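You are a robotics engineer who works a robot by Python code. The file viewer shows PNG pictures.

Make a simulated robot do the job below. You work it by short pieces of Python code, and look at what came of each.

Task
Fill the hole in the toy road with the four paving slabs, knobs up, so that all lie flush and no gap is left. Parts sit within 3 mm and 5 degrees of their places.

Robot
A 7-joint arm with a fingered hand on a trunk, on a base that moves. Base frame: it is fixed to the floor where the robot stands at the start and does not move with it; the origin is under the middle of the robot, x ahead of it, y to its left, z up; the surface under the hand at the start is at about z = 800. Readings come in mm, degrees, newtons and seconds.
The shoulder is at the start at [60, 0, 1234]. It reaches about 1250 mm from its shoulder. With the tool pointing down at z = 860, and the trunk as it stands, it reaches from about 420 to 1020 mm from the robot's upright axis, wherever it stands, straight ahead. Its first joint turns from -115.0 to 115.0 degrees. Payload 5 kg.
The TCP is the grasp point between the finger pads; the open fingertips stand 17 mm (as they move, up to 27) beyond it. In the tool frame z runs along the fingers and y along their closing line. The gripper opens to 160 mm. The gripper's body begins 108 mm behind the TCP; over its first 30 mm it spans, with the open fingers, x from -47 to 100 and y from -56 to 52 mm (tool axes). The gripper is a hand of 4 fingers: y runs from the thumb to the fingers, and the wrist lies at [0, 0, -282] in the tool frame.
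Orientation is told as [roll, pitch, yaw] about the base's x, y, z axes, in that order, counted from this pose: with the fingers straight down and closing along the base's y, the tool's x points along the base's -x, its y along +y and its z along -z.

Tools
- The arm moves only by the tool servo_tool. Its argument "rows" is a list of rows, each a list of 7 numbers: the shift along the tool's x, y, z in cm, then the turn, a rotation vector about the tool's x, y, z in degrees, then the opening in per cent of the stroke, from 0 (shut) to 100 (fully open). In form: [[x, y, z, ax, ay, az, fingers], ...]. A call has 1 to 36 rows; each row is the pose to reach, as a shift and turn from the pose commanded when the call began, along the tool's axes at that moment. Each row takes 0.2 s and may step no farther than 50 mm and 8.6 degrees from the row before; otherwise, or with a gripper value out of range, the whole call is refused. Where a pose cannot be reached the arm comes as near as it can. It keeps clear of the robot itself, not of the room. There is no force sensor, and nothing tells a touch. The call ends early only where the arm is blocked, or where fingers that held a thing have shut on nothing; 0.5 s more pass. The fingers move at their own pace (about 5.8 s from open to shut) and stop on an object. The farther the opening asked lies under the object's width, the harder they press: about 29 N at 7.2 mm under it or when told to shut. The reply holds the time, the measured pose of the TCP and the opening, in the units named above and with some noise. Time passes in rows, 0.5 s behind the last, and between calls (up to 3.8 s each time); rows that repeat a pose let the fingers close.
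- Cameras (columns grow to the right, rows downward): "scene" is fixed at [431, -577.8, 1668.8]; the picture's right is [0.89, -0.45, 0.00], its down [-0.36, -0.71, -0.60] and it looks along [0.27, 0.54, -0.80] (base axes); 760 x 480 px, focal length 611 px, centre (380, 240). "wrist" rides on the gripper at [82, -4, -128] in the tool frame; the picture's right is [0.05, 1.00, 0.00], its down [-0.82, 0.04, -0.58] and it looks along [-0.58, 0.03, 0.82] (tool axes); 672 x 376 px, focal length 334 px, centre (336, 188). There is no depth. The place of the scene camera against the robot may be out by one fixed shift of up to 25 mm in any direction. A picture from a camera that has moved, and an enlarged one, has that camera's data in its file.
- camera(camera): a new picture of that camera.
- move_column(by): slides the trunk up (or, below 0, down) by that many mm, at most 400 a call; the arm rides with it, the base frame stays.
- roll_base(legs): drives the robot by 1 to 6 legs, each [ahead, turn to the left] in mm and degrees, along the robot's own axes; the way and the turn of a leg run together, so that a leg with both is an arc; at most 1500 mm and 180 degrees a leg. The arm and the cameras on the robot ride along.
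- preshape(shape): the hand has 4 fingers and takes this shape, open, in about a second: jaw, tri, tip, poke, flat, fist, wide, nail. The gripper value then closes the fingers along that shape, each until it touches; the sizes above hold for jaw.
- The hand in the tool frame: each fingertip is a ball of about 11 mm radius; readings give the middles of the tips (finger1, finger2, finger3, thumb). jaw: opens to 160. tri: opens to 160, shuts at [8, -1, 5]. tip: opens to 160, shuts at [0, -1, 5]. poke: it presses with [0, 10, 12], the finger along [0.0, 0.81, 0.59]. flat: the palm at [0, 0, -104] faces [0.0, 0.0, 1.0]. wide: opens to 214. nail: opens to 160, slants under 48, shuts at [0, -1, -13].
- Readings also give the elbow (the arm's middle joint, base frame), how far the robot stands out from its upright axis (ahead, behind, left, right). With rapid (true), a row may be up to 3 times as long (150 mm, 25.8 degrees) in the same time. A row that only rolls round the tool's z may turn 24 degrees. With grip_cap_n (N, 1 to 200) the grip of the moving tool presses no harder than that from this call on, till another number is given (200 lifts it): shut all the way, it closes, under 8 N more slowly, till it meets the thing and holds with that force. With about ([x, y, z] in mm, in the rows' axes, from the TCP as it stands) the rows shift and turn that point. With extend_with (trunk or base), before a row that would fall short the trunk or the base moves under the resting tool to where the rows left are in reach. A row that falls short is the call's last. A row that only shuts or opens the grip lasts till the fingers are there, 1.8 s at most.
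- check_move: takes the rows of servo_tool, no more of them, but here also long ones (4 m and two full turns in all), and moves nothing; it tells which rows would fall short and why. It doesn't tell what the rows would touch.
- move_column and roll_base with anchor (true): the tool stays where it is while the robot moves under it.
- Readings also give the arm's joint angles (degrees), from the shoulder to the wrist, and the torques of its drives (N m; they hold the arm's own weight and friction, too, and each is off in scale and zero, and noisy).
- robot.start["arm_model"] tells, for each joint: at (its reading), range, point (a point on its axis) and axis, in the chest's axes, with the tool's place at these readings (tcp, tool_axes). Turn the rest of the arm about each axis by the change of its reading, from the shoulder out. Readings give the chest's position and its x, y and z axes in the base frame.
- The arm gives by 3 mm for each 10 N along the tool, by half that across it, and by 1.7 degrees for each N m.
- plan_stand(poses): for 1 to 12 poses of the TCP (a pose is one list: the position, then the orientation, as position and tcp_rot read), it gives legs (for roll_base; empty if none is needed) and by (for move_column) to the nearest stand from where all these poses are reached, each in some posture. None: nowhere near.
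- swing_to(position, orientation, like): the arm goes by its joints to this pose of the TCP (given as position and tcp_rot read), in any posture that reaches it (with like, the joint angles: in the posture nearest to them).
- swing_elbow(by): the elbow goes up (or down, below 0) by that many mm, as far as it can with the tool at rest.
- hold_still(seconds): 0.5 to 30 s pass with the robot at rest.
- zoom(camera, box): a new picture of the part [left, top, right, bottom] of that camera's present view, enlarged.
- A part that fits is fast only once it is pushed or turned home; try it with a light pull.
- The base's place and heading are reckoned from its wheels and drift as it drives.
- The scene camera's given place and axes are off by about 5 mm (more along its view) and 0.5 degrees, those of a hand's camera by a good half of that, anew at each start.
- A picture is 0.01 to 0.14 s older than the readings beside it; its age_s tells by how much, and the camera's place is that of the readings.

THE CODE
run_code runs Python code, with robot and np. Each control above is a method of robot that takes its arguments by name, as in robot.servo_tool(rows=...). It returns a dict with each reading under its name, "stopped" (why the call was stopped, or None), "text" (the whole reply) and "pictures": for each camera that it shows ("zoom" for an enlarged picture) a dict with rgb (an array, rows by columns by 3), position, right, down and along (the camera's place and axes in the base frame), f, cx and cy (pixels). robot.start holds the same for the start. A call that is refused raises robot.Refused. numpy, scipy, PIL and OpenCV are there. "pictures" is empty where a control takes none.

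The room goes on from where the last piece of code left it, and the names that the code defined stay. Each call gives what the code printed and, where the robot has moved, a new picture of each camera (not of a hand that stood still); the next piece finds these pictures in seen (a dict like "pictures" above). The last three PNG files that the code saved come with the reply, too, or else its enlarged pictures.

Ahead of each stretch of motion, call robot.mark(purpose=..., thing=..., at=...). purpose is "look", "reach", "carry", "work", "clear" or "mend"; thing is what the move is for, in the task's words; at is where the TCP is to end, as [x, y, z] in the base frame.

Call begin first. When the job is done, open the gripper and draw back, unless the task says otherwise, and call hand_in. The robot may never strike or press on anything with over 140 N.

Request:
begin()

```text
The code runs in /workdir/runs/start0.
clock: 0.0
position: [638.8, -5.5, 1029.5]
tcp_rot: [-0.1, 0.1, 0.0]
grip_width: 159.9
shape: jaw
fingertips: [[30.0, 90.0, 7.0], [-0.2, 89.4, 7.0], [-30.1, 90.5, 6.5], [0.0, -92.2, 4.4]]
joint angles: [18.4, 29.4, 21.9, 115.9, -17.3, 37.7, -75.3]
joint torques: [-2.54, -30.79, 0.83, -10.01, 0.17, 0.39, -0.16]
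elbow: [327.9, -71.8, 1650.4]
trunk travel left (down, up): [-589.0, 401.0]
robot x, y, heading: [-1.5, -1.2, 0.1]
stands out: [702.0, 310.0, 350.0, 350.0]
chest position: [0.9, 0.4, 1232.7]
chest axes: [[1.0, 0.0, -0.0001], [0.0, 1.0, 0.0], [0.0001, 0.0, 1.0]]
at 0 s; pictures: scene, wrist
```

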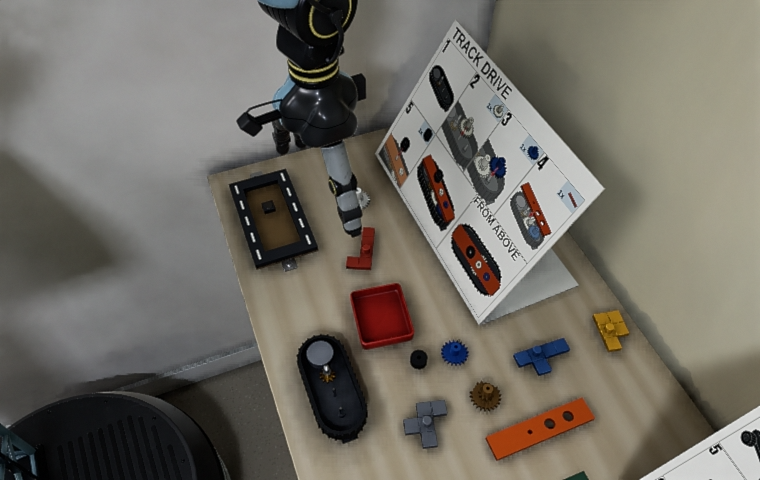

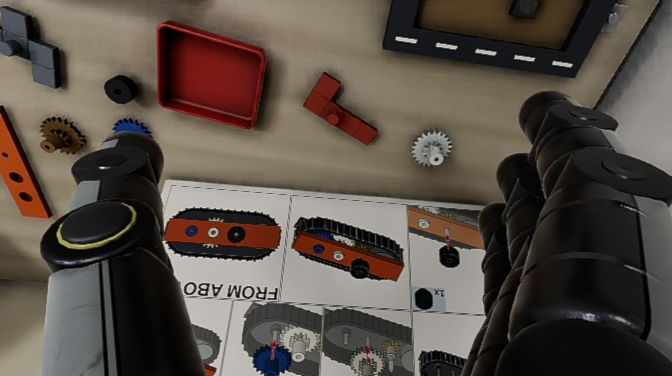

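```python
from PIL import Image
print(robot.start.keys())
print(robot.start['arm_model'])
for k,v in robot.start['pictures'].items():
    print(k,{a:b for a,b in v.items() if a!='rgb'})
Z={}
def zm(name,cam,box):
    r=robot.zoom(camera=cam,box=box)
    p=r['pictures']['zoom']; Z[name]=p
    Image.fromarray(p['rgb']).save(name+'.png')
    print(name,p['rgb'].shape,{a:b for a,b in p.items() if a!='rgb'})
    return p
zm('road','scene',[205,155,345,285])
zm('slabs','scene',[390,290,650,460])
zm('red','scene',[320,205,410,285])
```

```text
dict_keys(['stopped', 'text', 'clock', 'position', 'tcp_rot', 'grip_width', 'shape', 'fingertips', 'joint angles', 'joint torques', 'elbow', 'trunk travel left (down, up)', 'robot x, y, heading', 'stands out', 'chest position', 'chest axes', 'pictures', 'arm_model'])
{'at': [18.41, 29.37, 21.86, 115.95, -17.27, 37.74, -75.32], 'range': [[-112.0, 112.0], [-18.0, 155.0], [-147.0, 147.0], [2.0, 147.0], [-164.0, 164.0], [-115.0, 115.0], [-172.0, 172.0]], 'point': [[59.9, 0.0, -99.9], [59.9, -0.1, 0.1], [129.6, -23.3, 130.6], [330.4, -73.2, 415.4], [452.6, -54.3, 324.1], [638.1, -5.5, 76.4], [638.1, -5.5, 6.4]], 'axis': [[0.0001, 0.0, -1.0], [0.3157, 0.9488, 0.0001], [0.4654, -0.1549, 0.8715], [-0.0148, 0.9831, 0.1827], [0.5921, 0.1558, -0.7906], [-0.2534, 0.9674, 0.0009], [0.0001, 0.0009, -1.0]], 'slides': [False, False, False, False, False, False, False], 'tcp': [638.1, -5.3, -205.4], 'tool_axes': [[-1.0, 0.0, -0.0001], [0.0, 1.0, 0.0009], [0.0001, 0.0009, -1.0]]}
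scene {'position': array([ 431. , -577.8, 1668.8]), 'right': array([ 0.8931, -0.4499,  0.    ]), 'down': array([-0.3584, -0.7114, -0.6046]), 'along': array([ 0.272 ,  0.5399, -0.7966]), 'f': 611.4, 'cx': 380.0, 'cy': 240.0, 'age_s': 0.12}
wrist {'position': array([ 557.2,  -10.8, 1156.9]), 'right': array([-5.200e-02,  9.987e-01,  7.000e-04]), 'down': array([0.8149, 0.0421, 0.578 ]), 'along': array([ 0.5772,  0.0306, -0.8161]), 'f': 334.0, 'cx': 336.0, 'cy': 188.0, 'age_s': 0.136}
road (480, 760, 3) {'position': array([ 431. , -577.8, 1668.8]), 'right': array([ 0.8931, -0.4499,  0.    ]), 'down': array([-0.3584, -0.7114, -0.6046]), 'along': array([ 0.272 ,  0.5399, -0.7966]), 'f': 2257.7, 'cx': 767.7, 'cy': 313.8, 'age_s': 0.12}
slabs (480, 760, 3) {'position': array([ 431. , -577.8, 1668.8]), 'right': array([ 0.8931, -0.4499,  0.    ]), 'down': array([-0.3584, -0.7114, -0.6046]), 'along': array([ 0.272 ,  0.5399, -0.7966]), 'f': 1726.4, 'cx': -15.3, 'cy': -141.2, 'age_s': 0.12}
red (480, 760, 3) {'position': array([ 431. , -577.8, 1668.8]), 'right': array([ 0.8931, -0.4499,  0.    ]), 'down': array([-0.3584, -0.7114, -0.6046]), 'along': array([ 0.272 ,  0.5399, -0.7966]), 'f': 3668.7, 'cx': 470.0, 'cy': 210.0, 'age_s': 0.12}
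at 0 s; pictures: road.png, slabs.png, red.png
```

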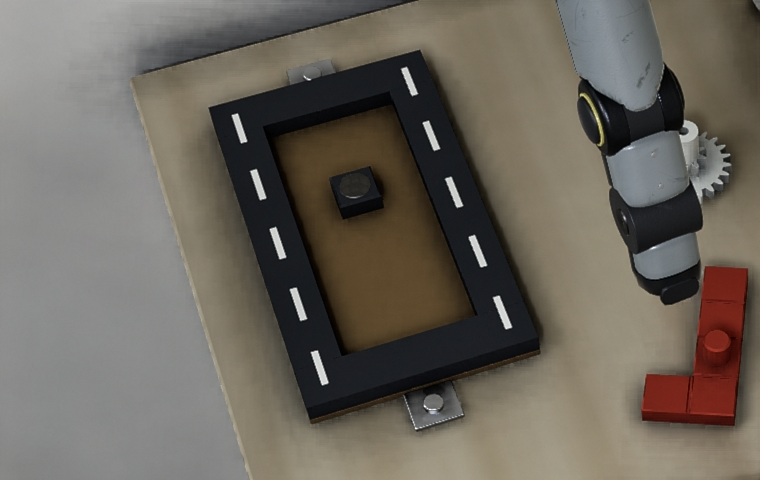

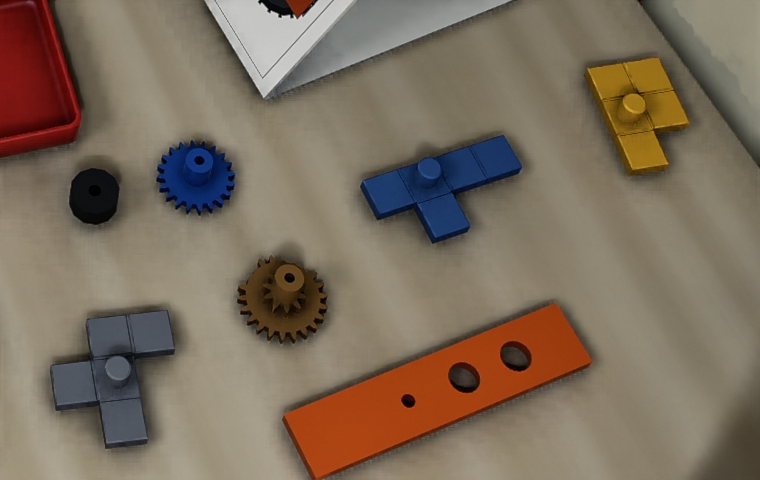

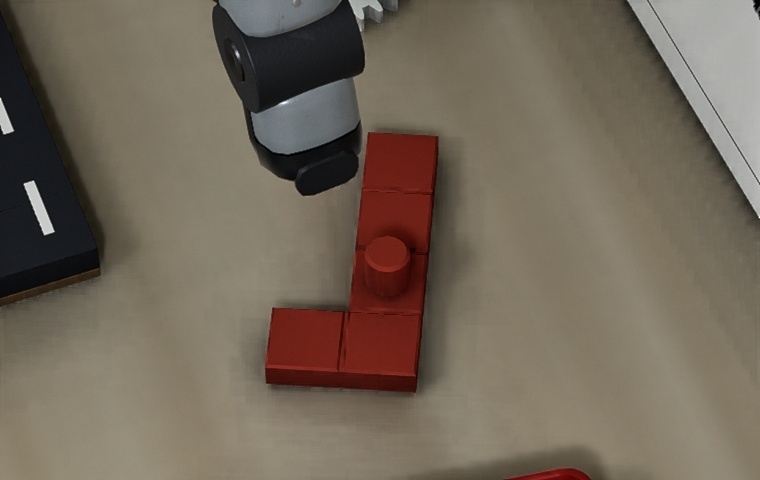

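```python
zm('grey','scene',[380,385,470,465])
zm('blue','scene',[497,317,587,397])
zm('yellow','scene',[565,290,655,370])
```

```text
grey (480, 760, 3) {'position': array([ 431. , -577.8, 1668.8]), 'right': array([ 0.8931, -0.4499,  0.    ]), 'down': array([-0.3584, -0.7114, -0.6046]), 'along': array([ 0.272 ,  0.5399, -0.7966]), 'f': 3668.7, 'cx': 110.0, 'cy': -870.0, 'age_s': 0.12}
blue (480, 760, 3) {'position': array([ 431. , -577.8, 1668.8]), 'right': array([ 0.8931, -0.4499,  0.    ]), 'down': array([-0.3584, -0.7114, -0.6046]), 'along': array([ 0.272 ,  0.5399, -0.7966]), 'f': 3668.7, 'cx': -592.0, 'cy': -462.0, 'age_s': 0.12}
yellow (480, 760, 3) {'position': array([ 431. , -577.8, 1668.8]), 'right': array([ 0.8931, -0.4499,  0.    ]), 'down': array([-0.3584, -0.7114, -0.6046]), 'along': array([ 0.272 ,  0.5399, -0.7966]), 'f': 3668.7, 'cx': -1000.0, 'cy': -300.0, 'age_s': 0.12}
at 0 s; pictures: grey.png, blue.png, yellow.png
```

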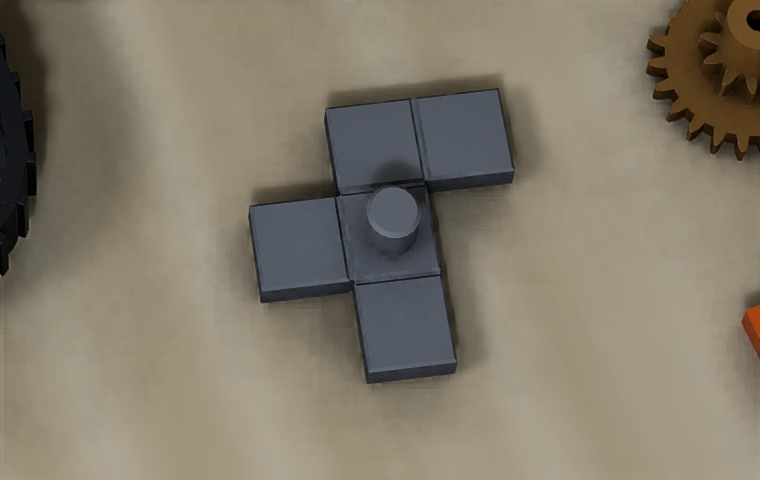

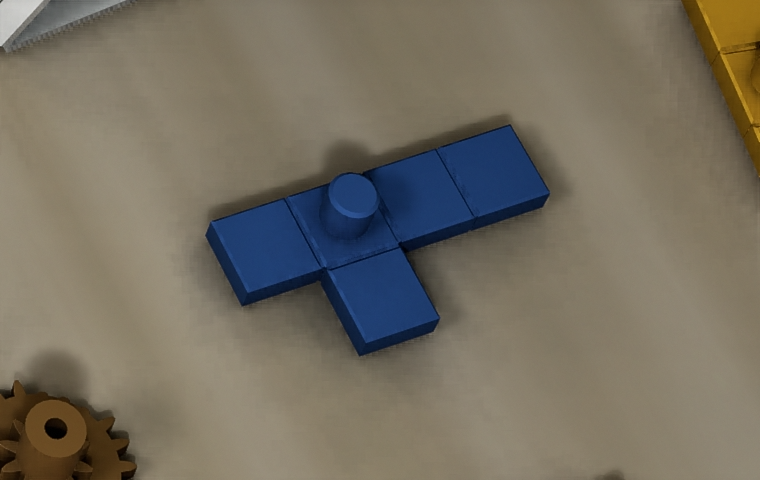

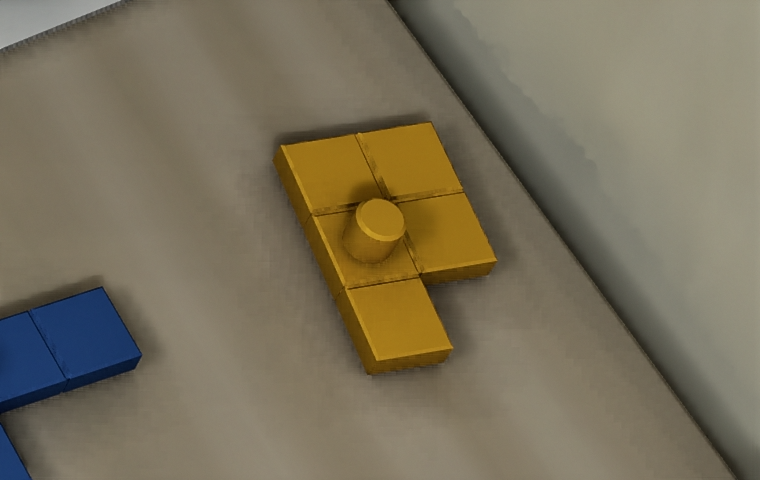

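```python
zm('w_red','wrist',[280,60,400,155])
zm('w_road','wrist',[370,0,640,110])
zm('w_grey','wrist',[0,0,130,100])
```

```text
w_red (376, 672, 3) {'position': array([ 557.2,  -10.8, 1156.9]), 'right': array([-5.200e-02,  9.987e-01,  7.000e-04]), 'down': array([0.8149, 0.0421, 0.578 ]), 'along': array([ 0.5772,  0.0306, -0.8161]), 'f': 1321.8, 'cx': 320.2, 'cy': 506.6, 'age_s': 0.136}
w_road (376, 672, 3) {'position': array([ 557.2,  -10.8, 1156.9]), 'right': array([-5.200e-02,  9.987e-01,  7.000e-04]), 'down': array([0.8149, 0.0421, 0.578 ]), 'along': array([ 0.5772,  0.0306, -0.8161]), 'f': 831.2, 'cx': -84.6, 'cy': 467.9, 'age_s': 0.136}
w_grey (376, 672, 3) {'position': array([ 557.2,  -10.8, 1156.9]), 'right': array([-5.200e-02,  9.987e-01,  7.000e-04]), 'down': array([0.8149, 0.0421, 0.578 ]), 'along': array([ 0.5772,  0.0306, -0.8161]), 'f': 1255.7, 'cx': 1263.4, 'cy': 706.9, 'age_s': 0.136}
at 0 s; pictures: w_red.png, w_road.png, w_grey.png
```

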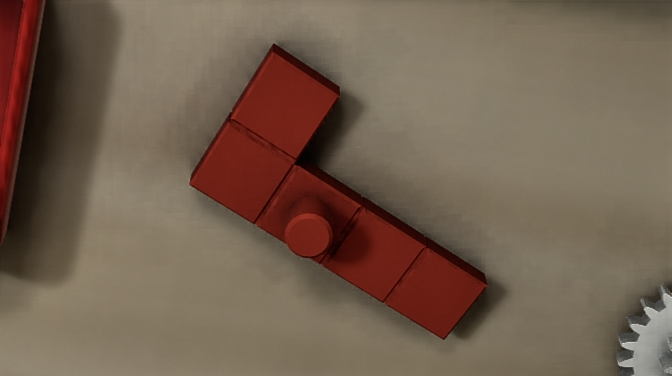

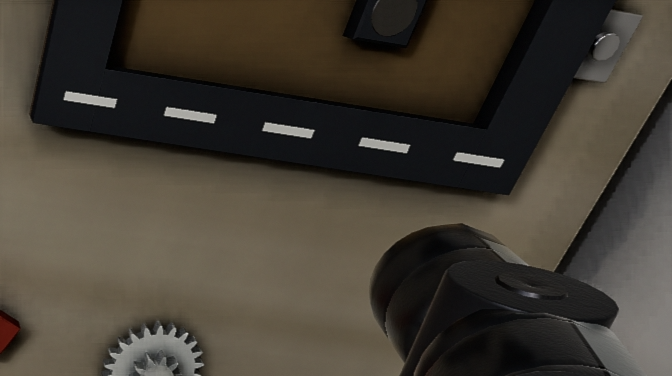

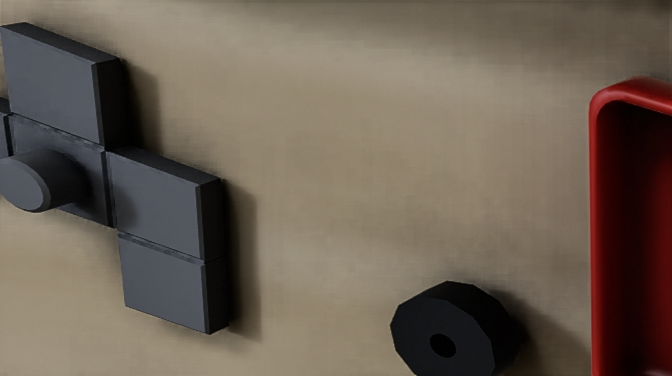

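```python
zm('road1','scene',[205,155,332,235])
zm('road2','scene',[215,205,342,285])
zm('full','scene',[0,0,760,480])
```

```text
road1 (480, 760, 3) {'position': array([ 431. , -577.8, 1668.8]), 'right': array([ 0.8931, -0.4499,  0.    ]), 'down': array([-0.3584, -0.7114, -0.6046]), 'along': array([ 0.272 ,  0.5399, -0.7966]), 'f': 3659.1, 'cx': 1047.2, 'cy': 509.3, 'age_s': 0.12}
road2 (480, 760, 3) {'position': array([ 431. , -577.8, 1668.8]), 'right': array([ 0.8931, -0.4499,  0.    ]), 'down': array([-0.3584, -0.7114, -0.6046]), 'along': array([ 0.272 ,  0.5399, -0.7966]), 'f': 3659.1, 'cx': 987.4, 'cy': 210.1, 'age_s': 0.12}
full (480, 760, 3) {'position': array([ 431. , -577.8, 1668.8]), 'right': array([ 0.8931, -0.4499,  0.    ]), 'down': array([-0.3584, -0.7114, -0.6046]), 'along': array([ 0.272 ,  0.5399, -0.7966]), 'f': 611.4, 'cx': 380.0, 'cy': 240.0, 'age_s': 0.12}
at 0 s; pictures: road1.png, road2.png, full.png
```

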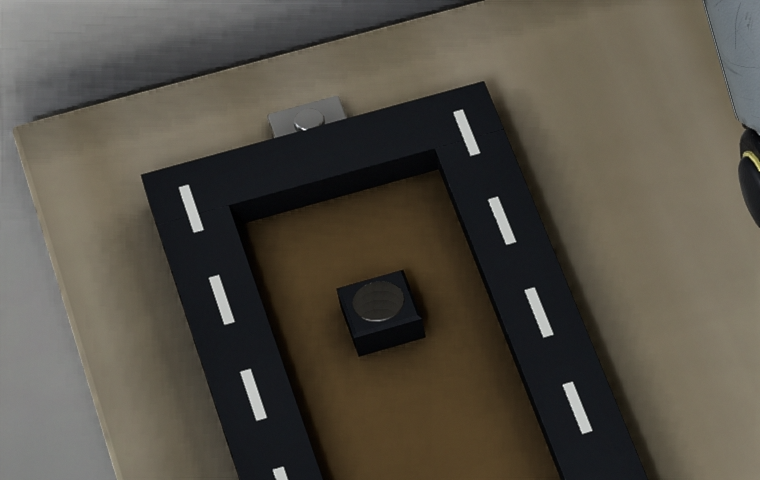

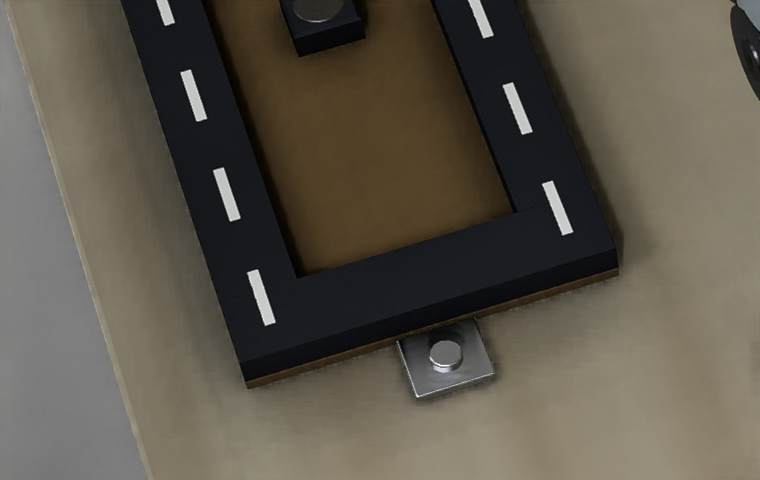

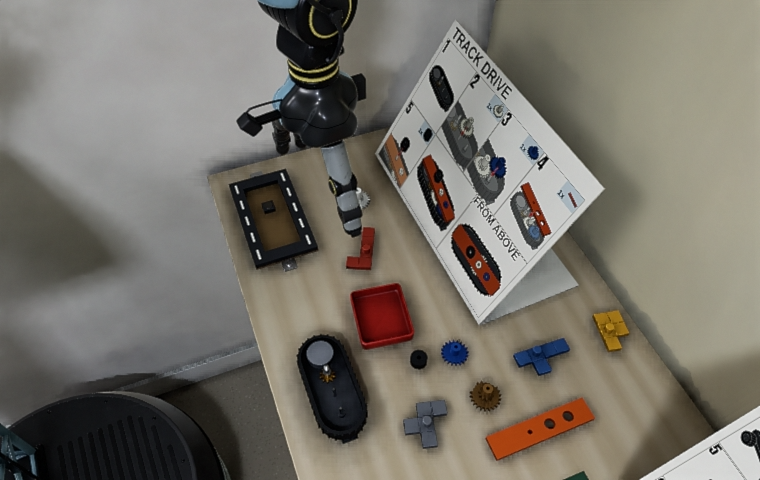

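```python
np.set_printoptions(precision=2,suppress=True,linewidth=150)
def ray(p,u,v):
    d=np.array(p['along'])+np.array(p['right'])*(u-p['cx'])/p['f']+np.array(p['down'])*(v-p['cy'])/p['f']
    return np.array(p['position'],float),d/np.linalg.norm(d)
def onz(p,u,v,z):
    o,d=ray(p,u,v); return o+d*(z-o[2])/d[2]
def proj(p,X):
    X=np.atleast_2d(X)-np.array(p['position'])
    z=X@np.array(p['along'])
    return np.stack([p['cx']+p['f']*(X@np.array(p['right']))/z,p['cy']+p['f']*(X@np.array(p['down']))/z],-1)
def tri(obs):
    A=np.zeros((3,3));b=np.zeros(3);rs=[]
    for p,u,v in obs:
        o,d=ray(p,u,v);M=np.eye(3)-np.outer(d,d);A+=M;b+=M@o;rs.append((o,M))
    X=np.linalg.solve(A,b)
    return X,[np.linalg.norm(M@(X-o)) for o,M in rs]
pairs=[('red',(272,309),'w_red',(275,51)),('red',(368,133),'w_red',(487,286)),('red',(438,136),'w_red',(445,338)),('red',(418,375),'w_red',(190,184)),('red',(266,367),'w_red',(275,51)),('red',(272,309),'w_red',(340,96)),('red',(386,253),'w_red',(308,236)),
('road1',(437,149),'w_road',(487,128)),('road2',(517,211),'w_road',(107,68)),('road1',(485,82),'w_road',(510,194)),('road2',(616,247),'w_road',(31,122)),('road1',(467,132),'w_road',(478.5,160)),('road2',(557.5,208),'w_road',(90,100)),
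('grey',(249,206),'w_grey',(97,63)),('grey',(499,89),'w_grey',(207,334)),('grey',(325,108),'w_grey',(199,184))]
for a,pa,b,pb in pairs:
    print(a,pa,tri([(Z[a],*pa),(Z[b],*pb)]), onz(Z[a],*pa,810),onz(Z[b],*pb,810))
pts={'road1':[(230,205),(437,149),(141,175),(485,82),(336,288),(404,270),(422,317),(352,335),(378,301)],'road2':[(297,278),(517,211),(241,362),(616,247)],
'grey':[(249,206),(325,108),(499,89),(514,170),(456,361),(366,372),(260,291),(392,211)],
'blue':[(211,222),(511,125),(549,194),(439,318),(364,344),(246,293),(353,195)],
'yellow':[(281,146),(431,122),(496,260),(453,349),(376,362),(380,219)]}
for k,v in pts.items():
    print(k); print(np.array([onz(Z[k],*q,812) for q in v]))
```

```text
red (272, 309) (array([652.03, -16.6 , 831.89]), [np.float64(0.5648028639503819), np.float64(0.564802863950439)]) [657.21  -2.05 810.  ] [659.05 -16.97 810.  ]
red (368, 133) (array([714.23,  43.61, 814.52]), [np.float64(5.626108103375376), np.float64(5.626108103375356)]) [710.02  43.74 810.  ] [722.44  46.07 810.  ]
red (438, 136) (array([732.  ,  33.56, 814.04]), [np.float64(5.199043003035823), np.float64(5.199043003035791)]) [728.18  33.31 810.  ] [739.8  35.8 810. ]
red (418, 375) (array([690.24, -39.68, 810.03]), [np.float64(5.531791895388849), np.float64(5.531791895388919)]) [684.56 -41.66 810.  ] [696.16 -39.08 810.  ]
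red (266, 367) (array([653.48, -17.32, 808.46]), [np.float64(5.784415710354148), np.float64(5.784415710354403)]) [647.14 -19.72 810.  ] [659.05 -16.97 810.  ]
red (272, 309) (array([663.53,  -0.09, 809.79]), [np.float64(6.089966165956715), np.float64(6.089966165956624)]) [657.21  -2.05 810.  ] [669.84   0.52 810.  ]
red (386, 253) (array([696.16,  -7.37, 826.61]), [np.float64(5.82861292241768), np.float64(5.828612922417645)]) [695.31   1.22 810.  ] [709.73  -6.06 810.  ]
road1 (437, 149) (array([620.05, 217.83, 813.1 ]), [np.float64(5.109988186532633), np.float64(5.109988186532434)]) [615.51 220.31 810.  ] [625.86 220.09 810.  ]
road2 (517, 211) (array([605.98,  65.4 , 811.46]), [np.float64(5.842050908965534), np.float64(5.842050908965621)]) [600.33  66.3  810.  ] [612.11  65.48 810.  ]
road1 (485, 82) (array([641.31, 228.05, 825.76]), [np.float64(5.109508407033416), np.float64(5.109508407033506)]) [639.94 240.9  810.  ] [650.81 241.31 810.  ]
road2 (616, 247) (array([625.96,  38.22, 815.07]), [np.float64(5.788559309713501), np.float64(5.788559309713375)]) [621.16  41.02 810.  ] [633.   39.1 810. ]
road1 (467, 132) (array([629.7 , 213.3 , 821.74]), [np.float64(5.507701368428679), np.float64(5.5077013684287595)]) [626.73 222.91 810.  ] [638.09 222.18 810.  ]
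road2 (557.5, 208) (array([616.98,  60.32, 813.03]), [np.float64(6.073422401706159), np.float64(6.073422401706153)]) [611.42  61.96 810.  ] [623.74  60.97 810.  ]
grey (249, 206) (array([ 615.74, -299.14,  806.05]), [np.float64(6.789102665785864), np.float64(6.789102665785946)]) [ 608.   -300.73  810.  ] [ 621.91 -297.09  810.  ]
grey (499, 89) (array([ 684.15, -300.34,  807.48]), [np.float64(6.590690237526775), np.float64(6.590690237526979)]) [ 676.6  -302.31  810.  ] [ 690.21 -299.35  810.  ]
grey (325, 108) (array([ 643.7 , -285.63,  806.86]), [np.float64(6.608818287653515), np.float64(6.6088182876533175)]) [ 636.15 -287.38  810.  ] [ 649.7  -284.24  810.  ]
road1
[[548.5  225.29 812.  ]
 [615.08 218.45 812.  ]
 [527.57 250.05 812.  ]
 [639.46 239.   812.  ]
 [566.38 177.92 812.  ]
 [587.69 175.39 812.  ]
 [585.86 155.02 812.  ]
 [564.23 157.88 812.  ]
 [576.09 167.14 812.  ]]
road2
[[533.71  70.87 812.  ]
 [599.94  64.8  812.  ]
 [509.14  50.06 812.  ]
 [620.72  39.58 812.  ]]
grey
[[ 607.58 -301.38  812.  ]
 [ 635.68 -288.06  812.  ]
 [ 676.03 -302.95  812.  ]
 [ 668.88 -322.27  812.  ]
 [ 633.29 -355.97  812.  ]
 [ 613.25 -348.75  812.  ]
 [ 600.2  -320.76  812.  ]
 [ 637.6  -317.88  812.  ]]
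blue
[[ 808.52 -286.84  812.  ]
 [ 894.41 -298.88  812.  ]
 [ 890.96 -319.47  812.  ]
 [ 844.78 -334.95  812.  ]
 [ 823.7  -332.24  812.  ]
 [ 805.2  -307.34  812.  ]
 [ 845.6  -296.94  812.  ]]
yellow
[[ 963.01 -286.01  812.  ]
 [1003.89 -298.27  812.  ]
 [ 991.49 -338.89  812.  ]
 [ 964.22 -354.14  812.  ]
 [ 944.02 -348.12  812.  ]
 [ 972.24 -315.53  812.  ]]
at 0 s; pictures: none, as the robot has not moved
```

```python
cells={'red':[(-1,0),(0,0),(1,0),(2,0),(-1,1)],'blue':[(-1,0),(0,0),(1,0),(2,0),(0,-1)],'yellow':[(0,0),(1,0),(0,1),(1,1),(0,-1)],'grey':[(0,0),(-1,0),(0,1),(1,1),(0,-1)]}
free={(i,j) for i in range(3) for j in range(7)}-{(1,4)}
def rot(c,k):
    for _ in range(k): c=(-c[1],c[0])
    return c
pl={n:[(k,i,j,frozenset((rot(c,k)[0]+i,rot(c,k)[1]+j) for c in cs)) for k in range(4) for i in range(3) for j in range(7)] for n,cs in cells.items()}
pl={n:[p for p in v if p[3]<=free] for n,v in pl.items()}
import itertools
for combo in itertools.product(*pl.values()):
    if len(frozenset().union(*[c[3] for c in combo]))==20:
        print([(n,c[:3]) for n,c in zip(pl,combo)])
        for j in range(6,-1,-1):
            print(''.join(next((n[0].upper() if (i,j)==c[1:3] else n[0] for n,c in zip(pl,combo) if (i,j) in c[3]),'#') for i in range(3)))
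zm('hand1','scene',[225,40,385,240])
zm('hand2','scene',[225,85,352,165])
zm('sign','scene',[360,10,620,340])
```

```text
[('red', (3, 0, 5)), ('blue', (3, 2, 5)), ('yellow', (1, 1, 0)), ('grey', (3, 1, 2))]
rrb
RbB
r#b
rgb
gGg
yyg
yYy
hand1 (480, 760, 3) {'position': array([ 431. , -577.8, 1668.8]), 'right': array([ 0.89, -0.45,  0.  ]), 'down': array([-0.36, -0.71, -0.6 ]), 'along': array([ 0.27,  0.54, -0.8 ]), 'f': 1467.5, 'cx': 560.0, 'cy': 480.0, 'age_s': 0.12}
hand2 (480, 760, 3) {'position': array([ 431. , -577.8, 1668.8]), 'right': array([ 0.89, -0.45,  0.  ]), 'down': array([-0.36, -0.71, -0.6 ]), 'along': array([ 0.27,  0.54, -0.8 ]), 'f': 3659.1, 'cx': 927.6, 'cy': 928.2, 'age_s': 0.12}
sign (480, 760, 3) {'position': array([ 431. , -577.8, 1668.8]), 'right': array([ 0.89, -0.45,  0.  ]), 'down': array([-0.36, -0.71, -0.6 ]), 'along': array([ 0.27,  0.54, -0.8 ]), 'f': 889.4, 'cx': 220.0, 'cy': 334.5, 'age_s': 0.12}
at 0 s; pictures: hand1.png, hand2.png, sign.png
```

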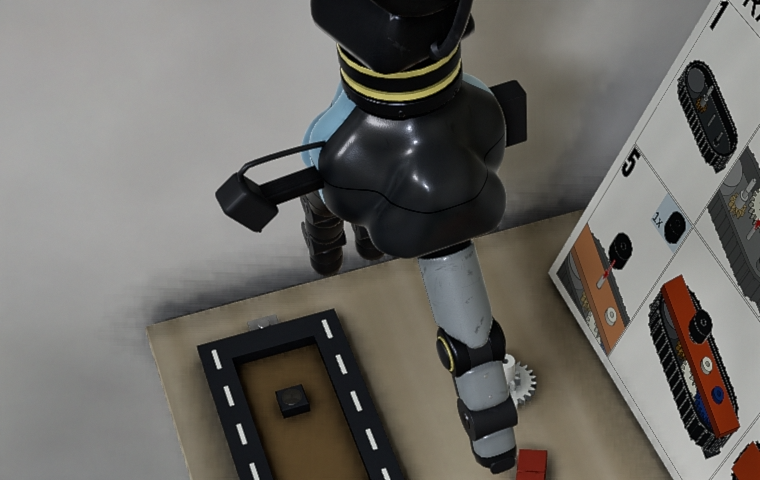

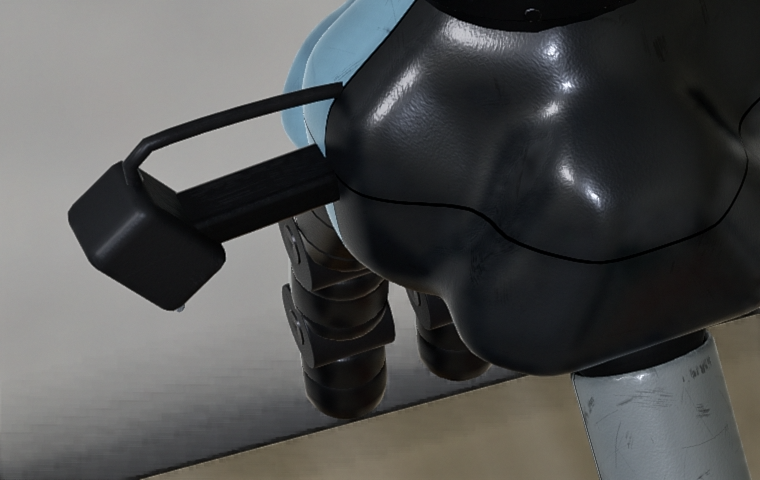

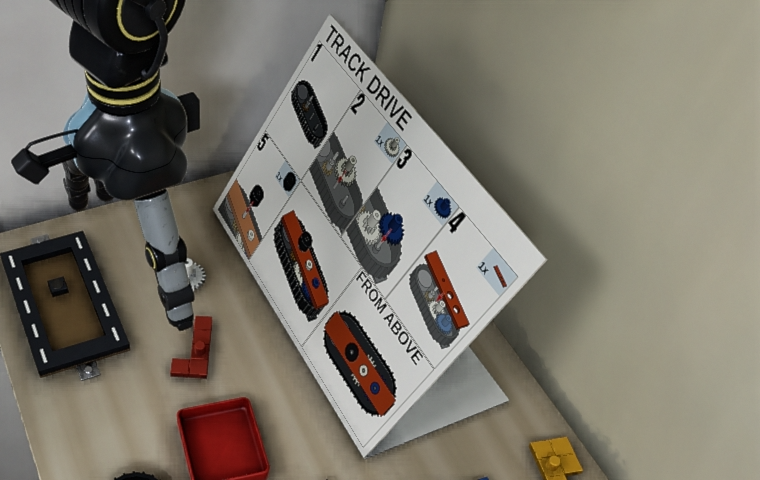

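```python
from scipy.spatial.transform import Rotation as Rot
from scipy.optimize import least_squares
S=robot.start['pictures']['scene']; W0=robot.start['pictures']['wrist']
off=np.array([12,0,0])
for n,q in {'sign bl':(376,154),'sign br':(479,324),'sign back':(578,285),'tab corner':(208,176),'tab front':(299,478),'tab back':(570,235),'tab back2':(712,428),'tray':(351,292),'tray2':(414,337)}.items():
    print(n,onz(S,*q,800)+off)
for z in (1000,1030,1060,1090):
    print(z,onz(S,604,188,z)+off,onz(S,456,20,z)+off, 'second sign',onz(S,641,479,z)+off,onz(S,759,405,z)+off)
print(onz(S,641,479,850)+off,onz(S,641,479,900)+off)
print('wall base',onz(S,130,385,0),onz(S,258,362,0))
print(robot.plan_stand(poses=[[980,-320,828,0,0,-20],[980,-320,900,0,0,-20],[580,80,828,0,0,80],[570,190,828,0,0,-90]]))
zm('t1','scene',[520,150,760,480])
zm('w_thumb','wrist',[20,100,220,280])
zm('w_fing','wrist',[450,70,672,280])
```

```text
sign bl [829.53 207.18 800.  ]
sign br [ 805.84 -213.05  800.  ]
sign back [ 995.46 -224.7   800.  ]
tab corner [512.03 300.03 800.  ]
tab front [ 454.93 -306.22  800.  ]
tab back [1049.31 -132.34  800.  ]
tab back2 [1014.91 -509.85  800.  ]
tray [647.04 -64.8  800.  ]
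tray2 [ 700.77 -186.47  800.  ]
1000 [1008.15 -186.87 1000.  ] [1034.34  276.85 1000.  ] second sign [ 775.25 -532.64 1000.  ] [ 950.93 -529.7  1000.  ]
1030 [ 982.8  -204.41 1030.  ] [1007.81  238.52 1030.  ] second sign [ 760.35 -534.66 1030.  ] [ 928.14 -531.86 1030.  ]
1060 [ 957.45 -221.94 1060.  ] [ 981.29  200.18 1060.  ] second sign [ 745.45 -536.69 1060.  ] [ 905.36 -534.02 1060.  ]
1090 [ 932.1  -239.48 1090.  ] [ 954.76  161.84 1090.  ] second sign [ 730.54 -538.72 1090.  ] [ 882.57 -536.17 1090.  ]
[ 849.77 -522.51  850.  ] [ 824.93 -525.88  900.  ]
wall base [114.66 407.78   0.  ] [471.52 309.54   0.  ]
{'stopped': None, 'text': 'legs: [[0.0, -33.7], [270.4, 0.0], [0.0, 33.7]]\nby: 0.0', 'legs': [[0.0, -33.7], [270.4, 0.0], [0.0, 33.7]], 'by': 0.0, 'pictures': {}}
t1 (480, 760, 3) {'position': array([ 431. , -577.8, 1668.8]), 'right': array([ 0.89, -0.45,  0.  ]), 'down': array([-0.36, -0.71, -0.6 ]), 'along': array([ 0.27,  0.54, -0.8 ]), 'f': 889.4, 'cx': 207.3, 'cy': 130.9, 'age_s': 0.12}
w_thumb (376, 672, 3) {'position': array([ 557.2,  -10.8, 1156.9]), 'right': array([-0.05,  1.  ,  0.  ]), 'down': array([0.81, 0.04, 0.58]), 'along': array([ 0.58,  0.03, -0.82]), 'f': 697.6, 'cx': 701.9, 'cy': 183.8, 'age_s': 0.136}
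w_fing (376, 672, 3) {'position': array([ 557.2,  -10.8, 1156.9]), 'right': array([-0.05,  1.  ,  0.  ]), 'down': array([0.81, 0.04, 0.58]), 'along': array([ 0.58,  0.03, -0.82]), 'f': 597.9, 'cx': 70.4, 'cy': 211.3, 'age_s': 0.136}
at 0 s; pictures: scene, wrist, t1.png, w_thumb.png, w_fing.png
```

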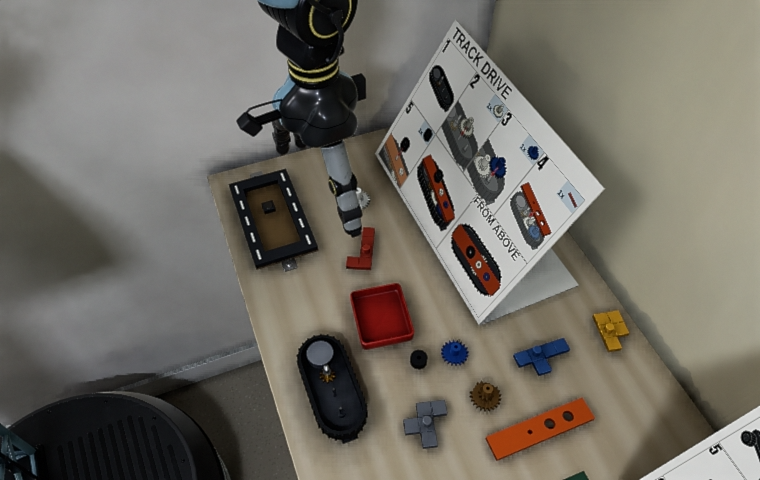

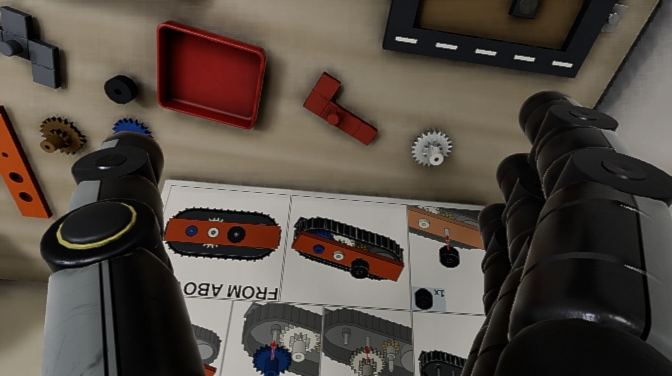

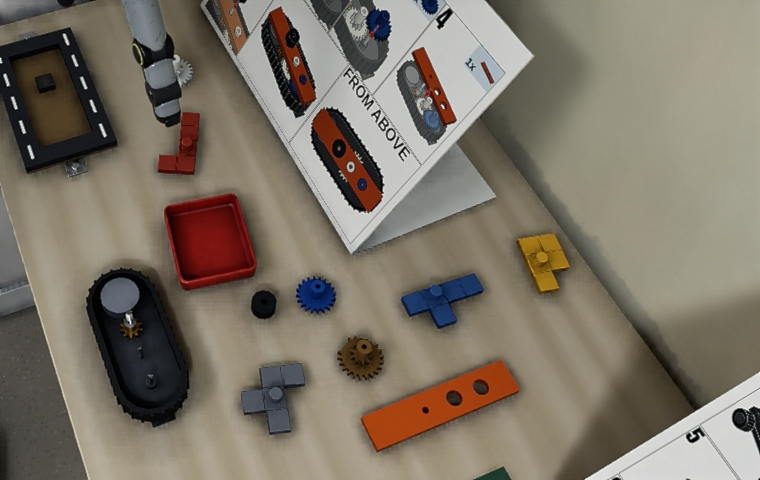

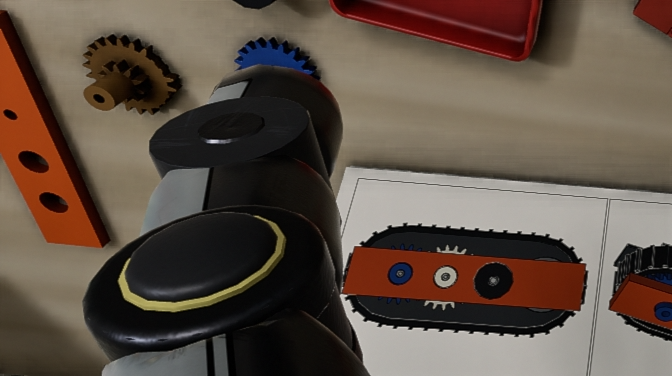

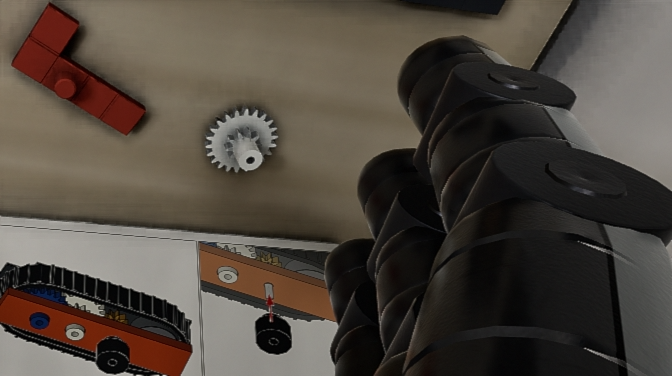

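```python
import cv2
from scipy.spatial import ConvexHull
from scipy.ndimage import map_coordinates, gaussian_filter, gaussian_filter1d
def Rz(a): return Rot.from_euler('z',a,degrees=True).as_matrix()
G=dict(p=22.0,c=0.5,t=10.0,r=6.5,h=16.0,ch=0.7)
def slab_solids(name,g=G):
    # origin: knob axis at the slab's top face
    cs=cells[name];p,c,t,ch=g['p'],g['c'],g['t'],g['ch'];out=[]
    rects={'red':[(-1,2,0,0),(-1,-1,0,1)],'blue':[(-1,2,0,0),(0,0,-1,0)],'yellow':[(0,1,0,1),(0,0,-1,1)],'grey':[(-1,0,0,0),(0,0,-1,1),(0,1,1,1)]}[name]
    for i0,i1,j0,j1 in rects:
        x0,x1,y0,y1=(i0-.5)*p+c,(i1+.5)*p-c,(j0-.5)*p+c,(j1+.5)*p-c
        V=[(x,y,z) for x in(x0,x1) for y in(y0,y1) for z in(-t,-ch)]+[(x,y,0) for x in(x0+ch,x1-ch) for y in(y0+ch,y1-ch)]
        out.append(np.array(V,float))
    a=np.linspace(0,2*np.pi,24,endpoint=False);r,h=g['r'],g['h']
    out.append(np.array([(rr*np.cos(b),rr*np.sin(b),z) for rr,z in((r,0),(r,h-ch),(r-ch,h)) for b in a]))
    return out
def sil_samples(p,solids,step=4):
    P=[proj(p,s) for s in solids];H=[ConvexHull(q) for q in P];out=[]
    for k,(q,h) in enumerate(zip(P,H)):
        for (i,j),eq in zip(h.simplices,h.equations):
            L=np.linalg.norm(q[i]-q[j]);n=int(L/step+.5)
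            for s in (np.arange(n)+.5)/max(n,1):
                x=q[i]*(1-s)+q[j]*s; xo=x+eq[:2]*1.5
                if any(m!=k and (H[m].equations[:,:2]@xo+H[m].equations[:,2]).max()<0.5 for m in range(len(H))): continue
                if any(m<k and (H[m].equations[:,:2]@x+H[m].equations[:,2]).max()<0.05 for m in range(len(H))): continue
                out.append((k,i,j,s,x,eq[:2]))
    return out
def colscore(rgb,name):
    f=gaussian_filter(rgb.astype(float),(0.6,0.6,0));R_,G_,B_=f[...,0],f[...,1],f[...,2];s=R_+G_+B_+25
    if name=='red': return (R_-1.6*G_)/s
    if name=='blue': return (B_-1.3*R_)/s
    if name=='yellow': return (G_-2*B_)/s
    if name=='grey': return 3*(B_-R_)/s
def edge_obs(p,solids,name,rng=6,thr=0.12,sc=None):
    sc=colscore(p['rgb'],name) if sc is None else sc;Hh,Ww=sc.shape;obs=[]
    ts=np.arange(-rng-3,rng+3.01,0.25)
    for k,i,j,s,x,n in sil_samples(p,solids):
        q=x+ts[:,None]*n
        if q.min()<1 or q[:,0].max()>Ww-2 or q[:,1].max()>Hh-2: continue
        v=map_coordinates(sc,[q[:,1]-.5,q[:,0]-.5],order=1)
        d=-gaussian_filter1d(v,3,order=1);m=12+np.argmax(d[12:-12])
        if m in(12,len(ts)-13) or v[m-10]-v[m+10]<thr: continue
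        obs.append((k,i,j,s,q[m],n))
    return obs
def edge_res(p,solids,obs):
    if not obs: return np.zeros(0)
    X=np.array([solids[k][i]*(1-s)+solids[k][j]*s for k,i,j,s,_,_ in obs])
    return ((proj(p,X)-np.array([o[4] for o in obs]))*np.array([o[5] for o in obs])).sum(1)
def place(sol,pos,yaw,tilt=(0,0)):
    R=Rot.from_rotvec([tilt[0],tilt[1],0],degrees=True).as_matrix()@Rz(yaw)
    return [s@R.T+np.array(pos) for s in sol]
def draw(p,solids,obs,fn,k=2,extra=None):
    im=cv2.resize(p['rgb'],None,fx=k,fy=k,interpolation=cv2.INTER_CUBIC)
    for o in sil_samples(p,solids,2): cv2.circle(im,tuple(np.int32(o[4]*k)),1,(0,255,0),-1)
    for o in obs: cv2.circle(im,tuple(np.int32(o[4]*k)),1,(255,0,255),-1)
    if extra is not None:
        for q in proj(p,extra): cv2.circle(im,tuple(np.int32(q*k)),1,(0,255,255),-1)
    Image.fromarray(im).save(fn)
init={'red':(690,-8,60),'blue':(839,-301,-8),'yellow':(964,-319,-17),'grey':(634,-322,-20)}
F0={}
for n,(x,y,a) in init.items():
    v=np.array([x,y,a,22,.5,10,6.5,16.])
    def sol(v): return place(slab_solids(n,dict(p=v[3],c=v[4],t=v[5],r=v[6],h=v[7],ch=.7)),[v[0],v[1],810],v[2])
    for rng in(12,6,3):
        ob=edge_obs(Z[n],sol(v),n,rng)
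        r=least_squares(lambda v:edge_res(Z[n],sol(v),ob),v,loss='soft_l1',f_scale=.5);v=r.x
    print(n,v,len(ob),np.std(r.fun));F0[n]=v
    if n in('red','grey'): draw(Z[n],sol(v),ob,'fit_'+n+'.png')
n='red';v=np.array([702,-6,60,22,.5,10,6.5,16.])
for rng in(12,6,3):
    ob=edge_obs(Z['w_red'],sol(v),n,rng)
    r=least_squares(lambda v:edge_res(Z['w_red'],sol(v),ob),v,loss='soft_l1',f_scale=.5);v=r.x
print('wrist red',v,len(ob),np.std(r.fun));draw(Z['w_red'],sol(v),ob,'fit_wred.png')
```

```text
red [691.63  -7.72  59.34  21.99   0.57   9.05   6.5   16.  ] 201 0.18951967536077835
blue [ 840.55 -300.57   -7.88   21.96    0.54    8.81    6.34   13.66] 246 0.24436848677941986
yellow [ 965.7  -318.89  -16.64   22.03    0.49    9.03    6.5    16.  ] 200 0.3071477878275457
grey [ 635.42 -321.37  -19.87   21.97    0.56    8.86    6.5    16.  ] 270 0.30386078458759835
wrist red [704.12  -5.87  59.52  22.02   0.48   7.99   6.63  13.08] 232 0.32039211644727145
at 0 s; pictures: fit_red.png, fit_grey.png, fit_wred.png
```

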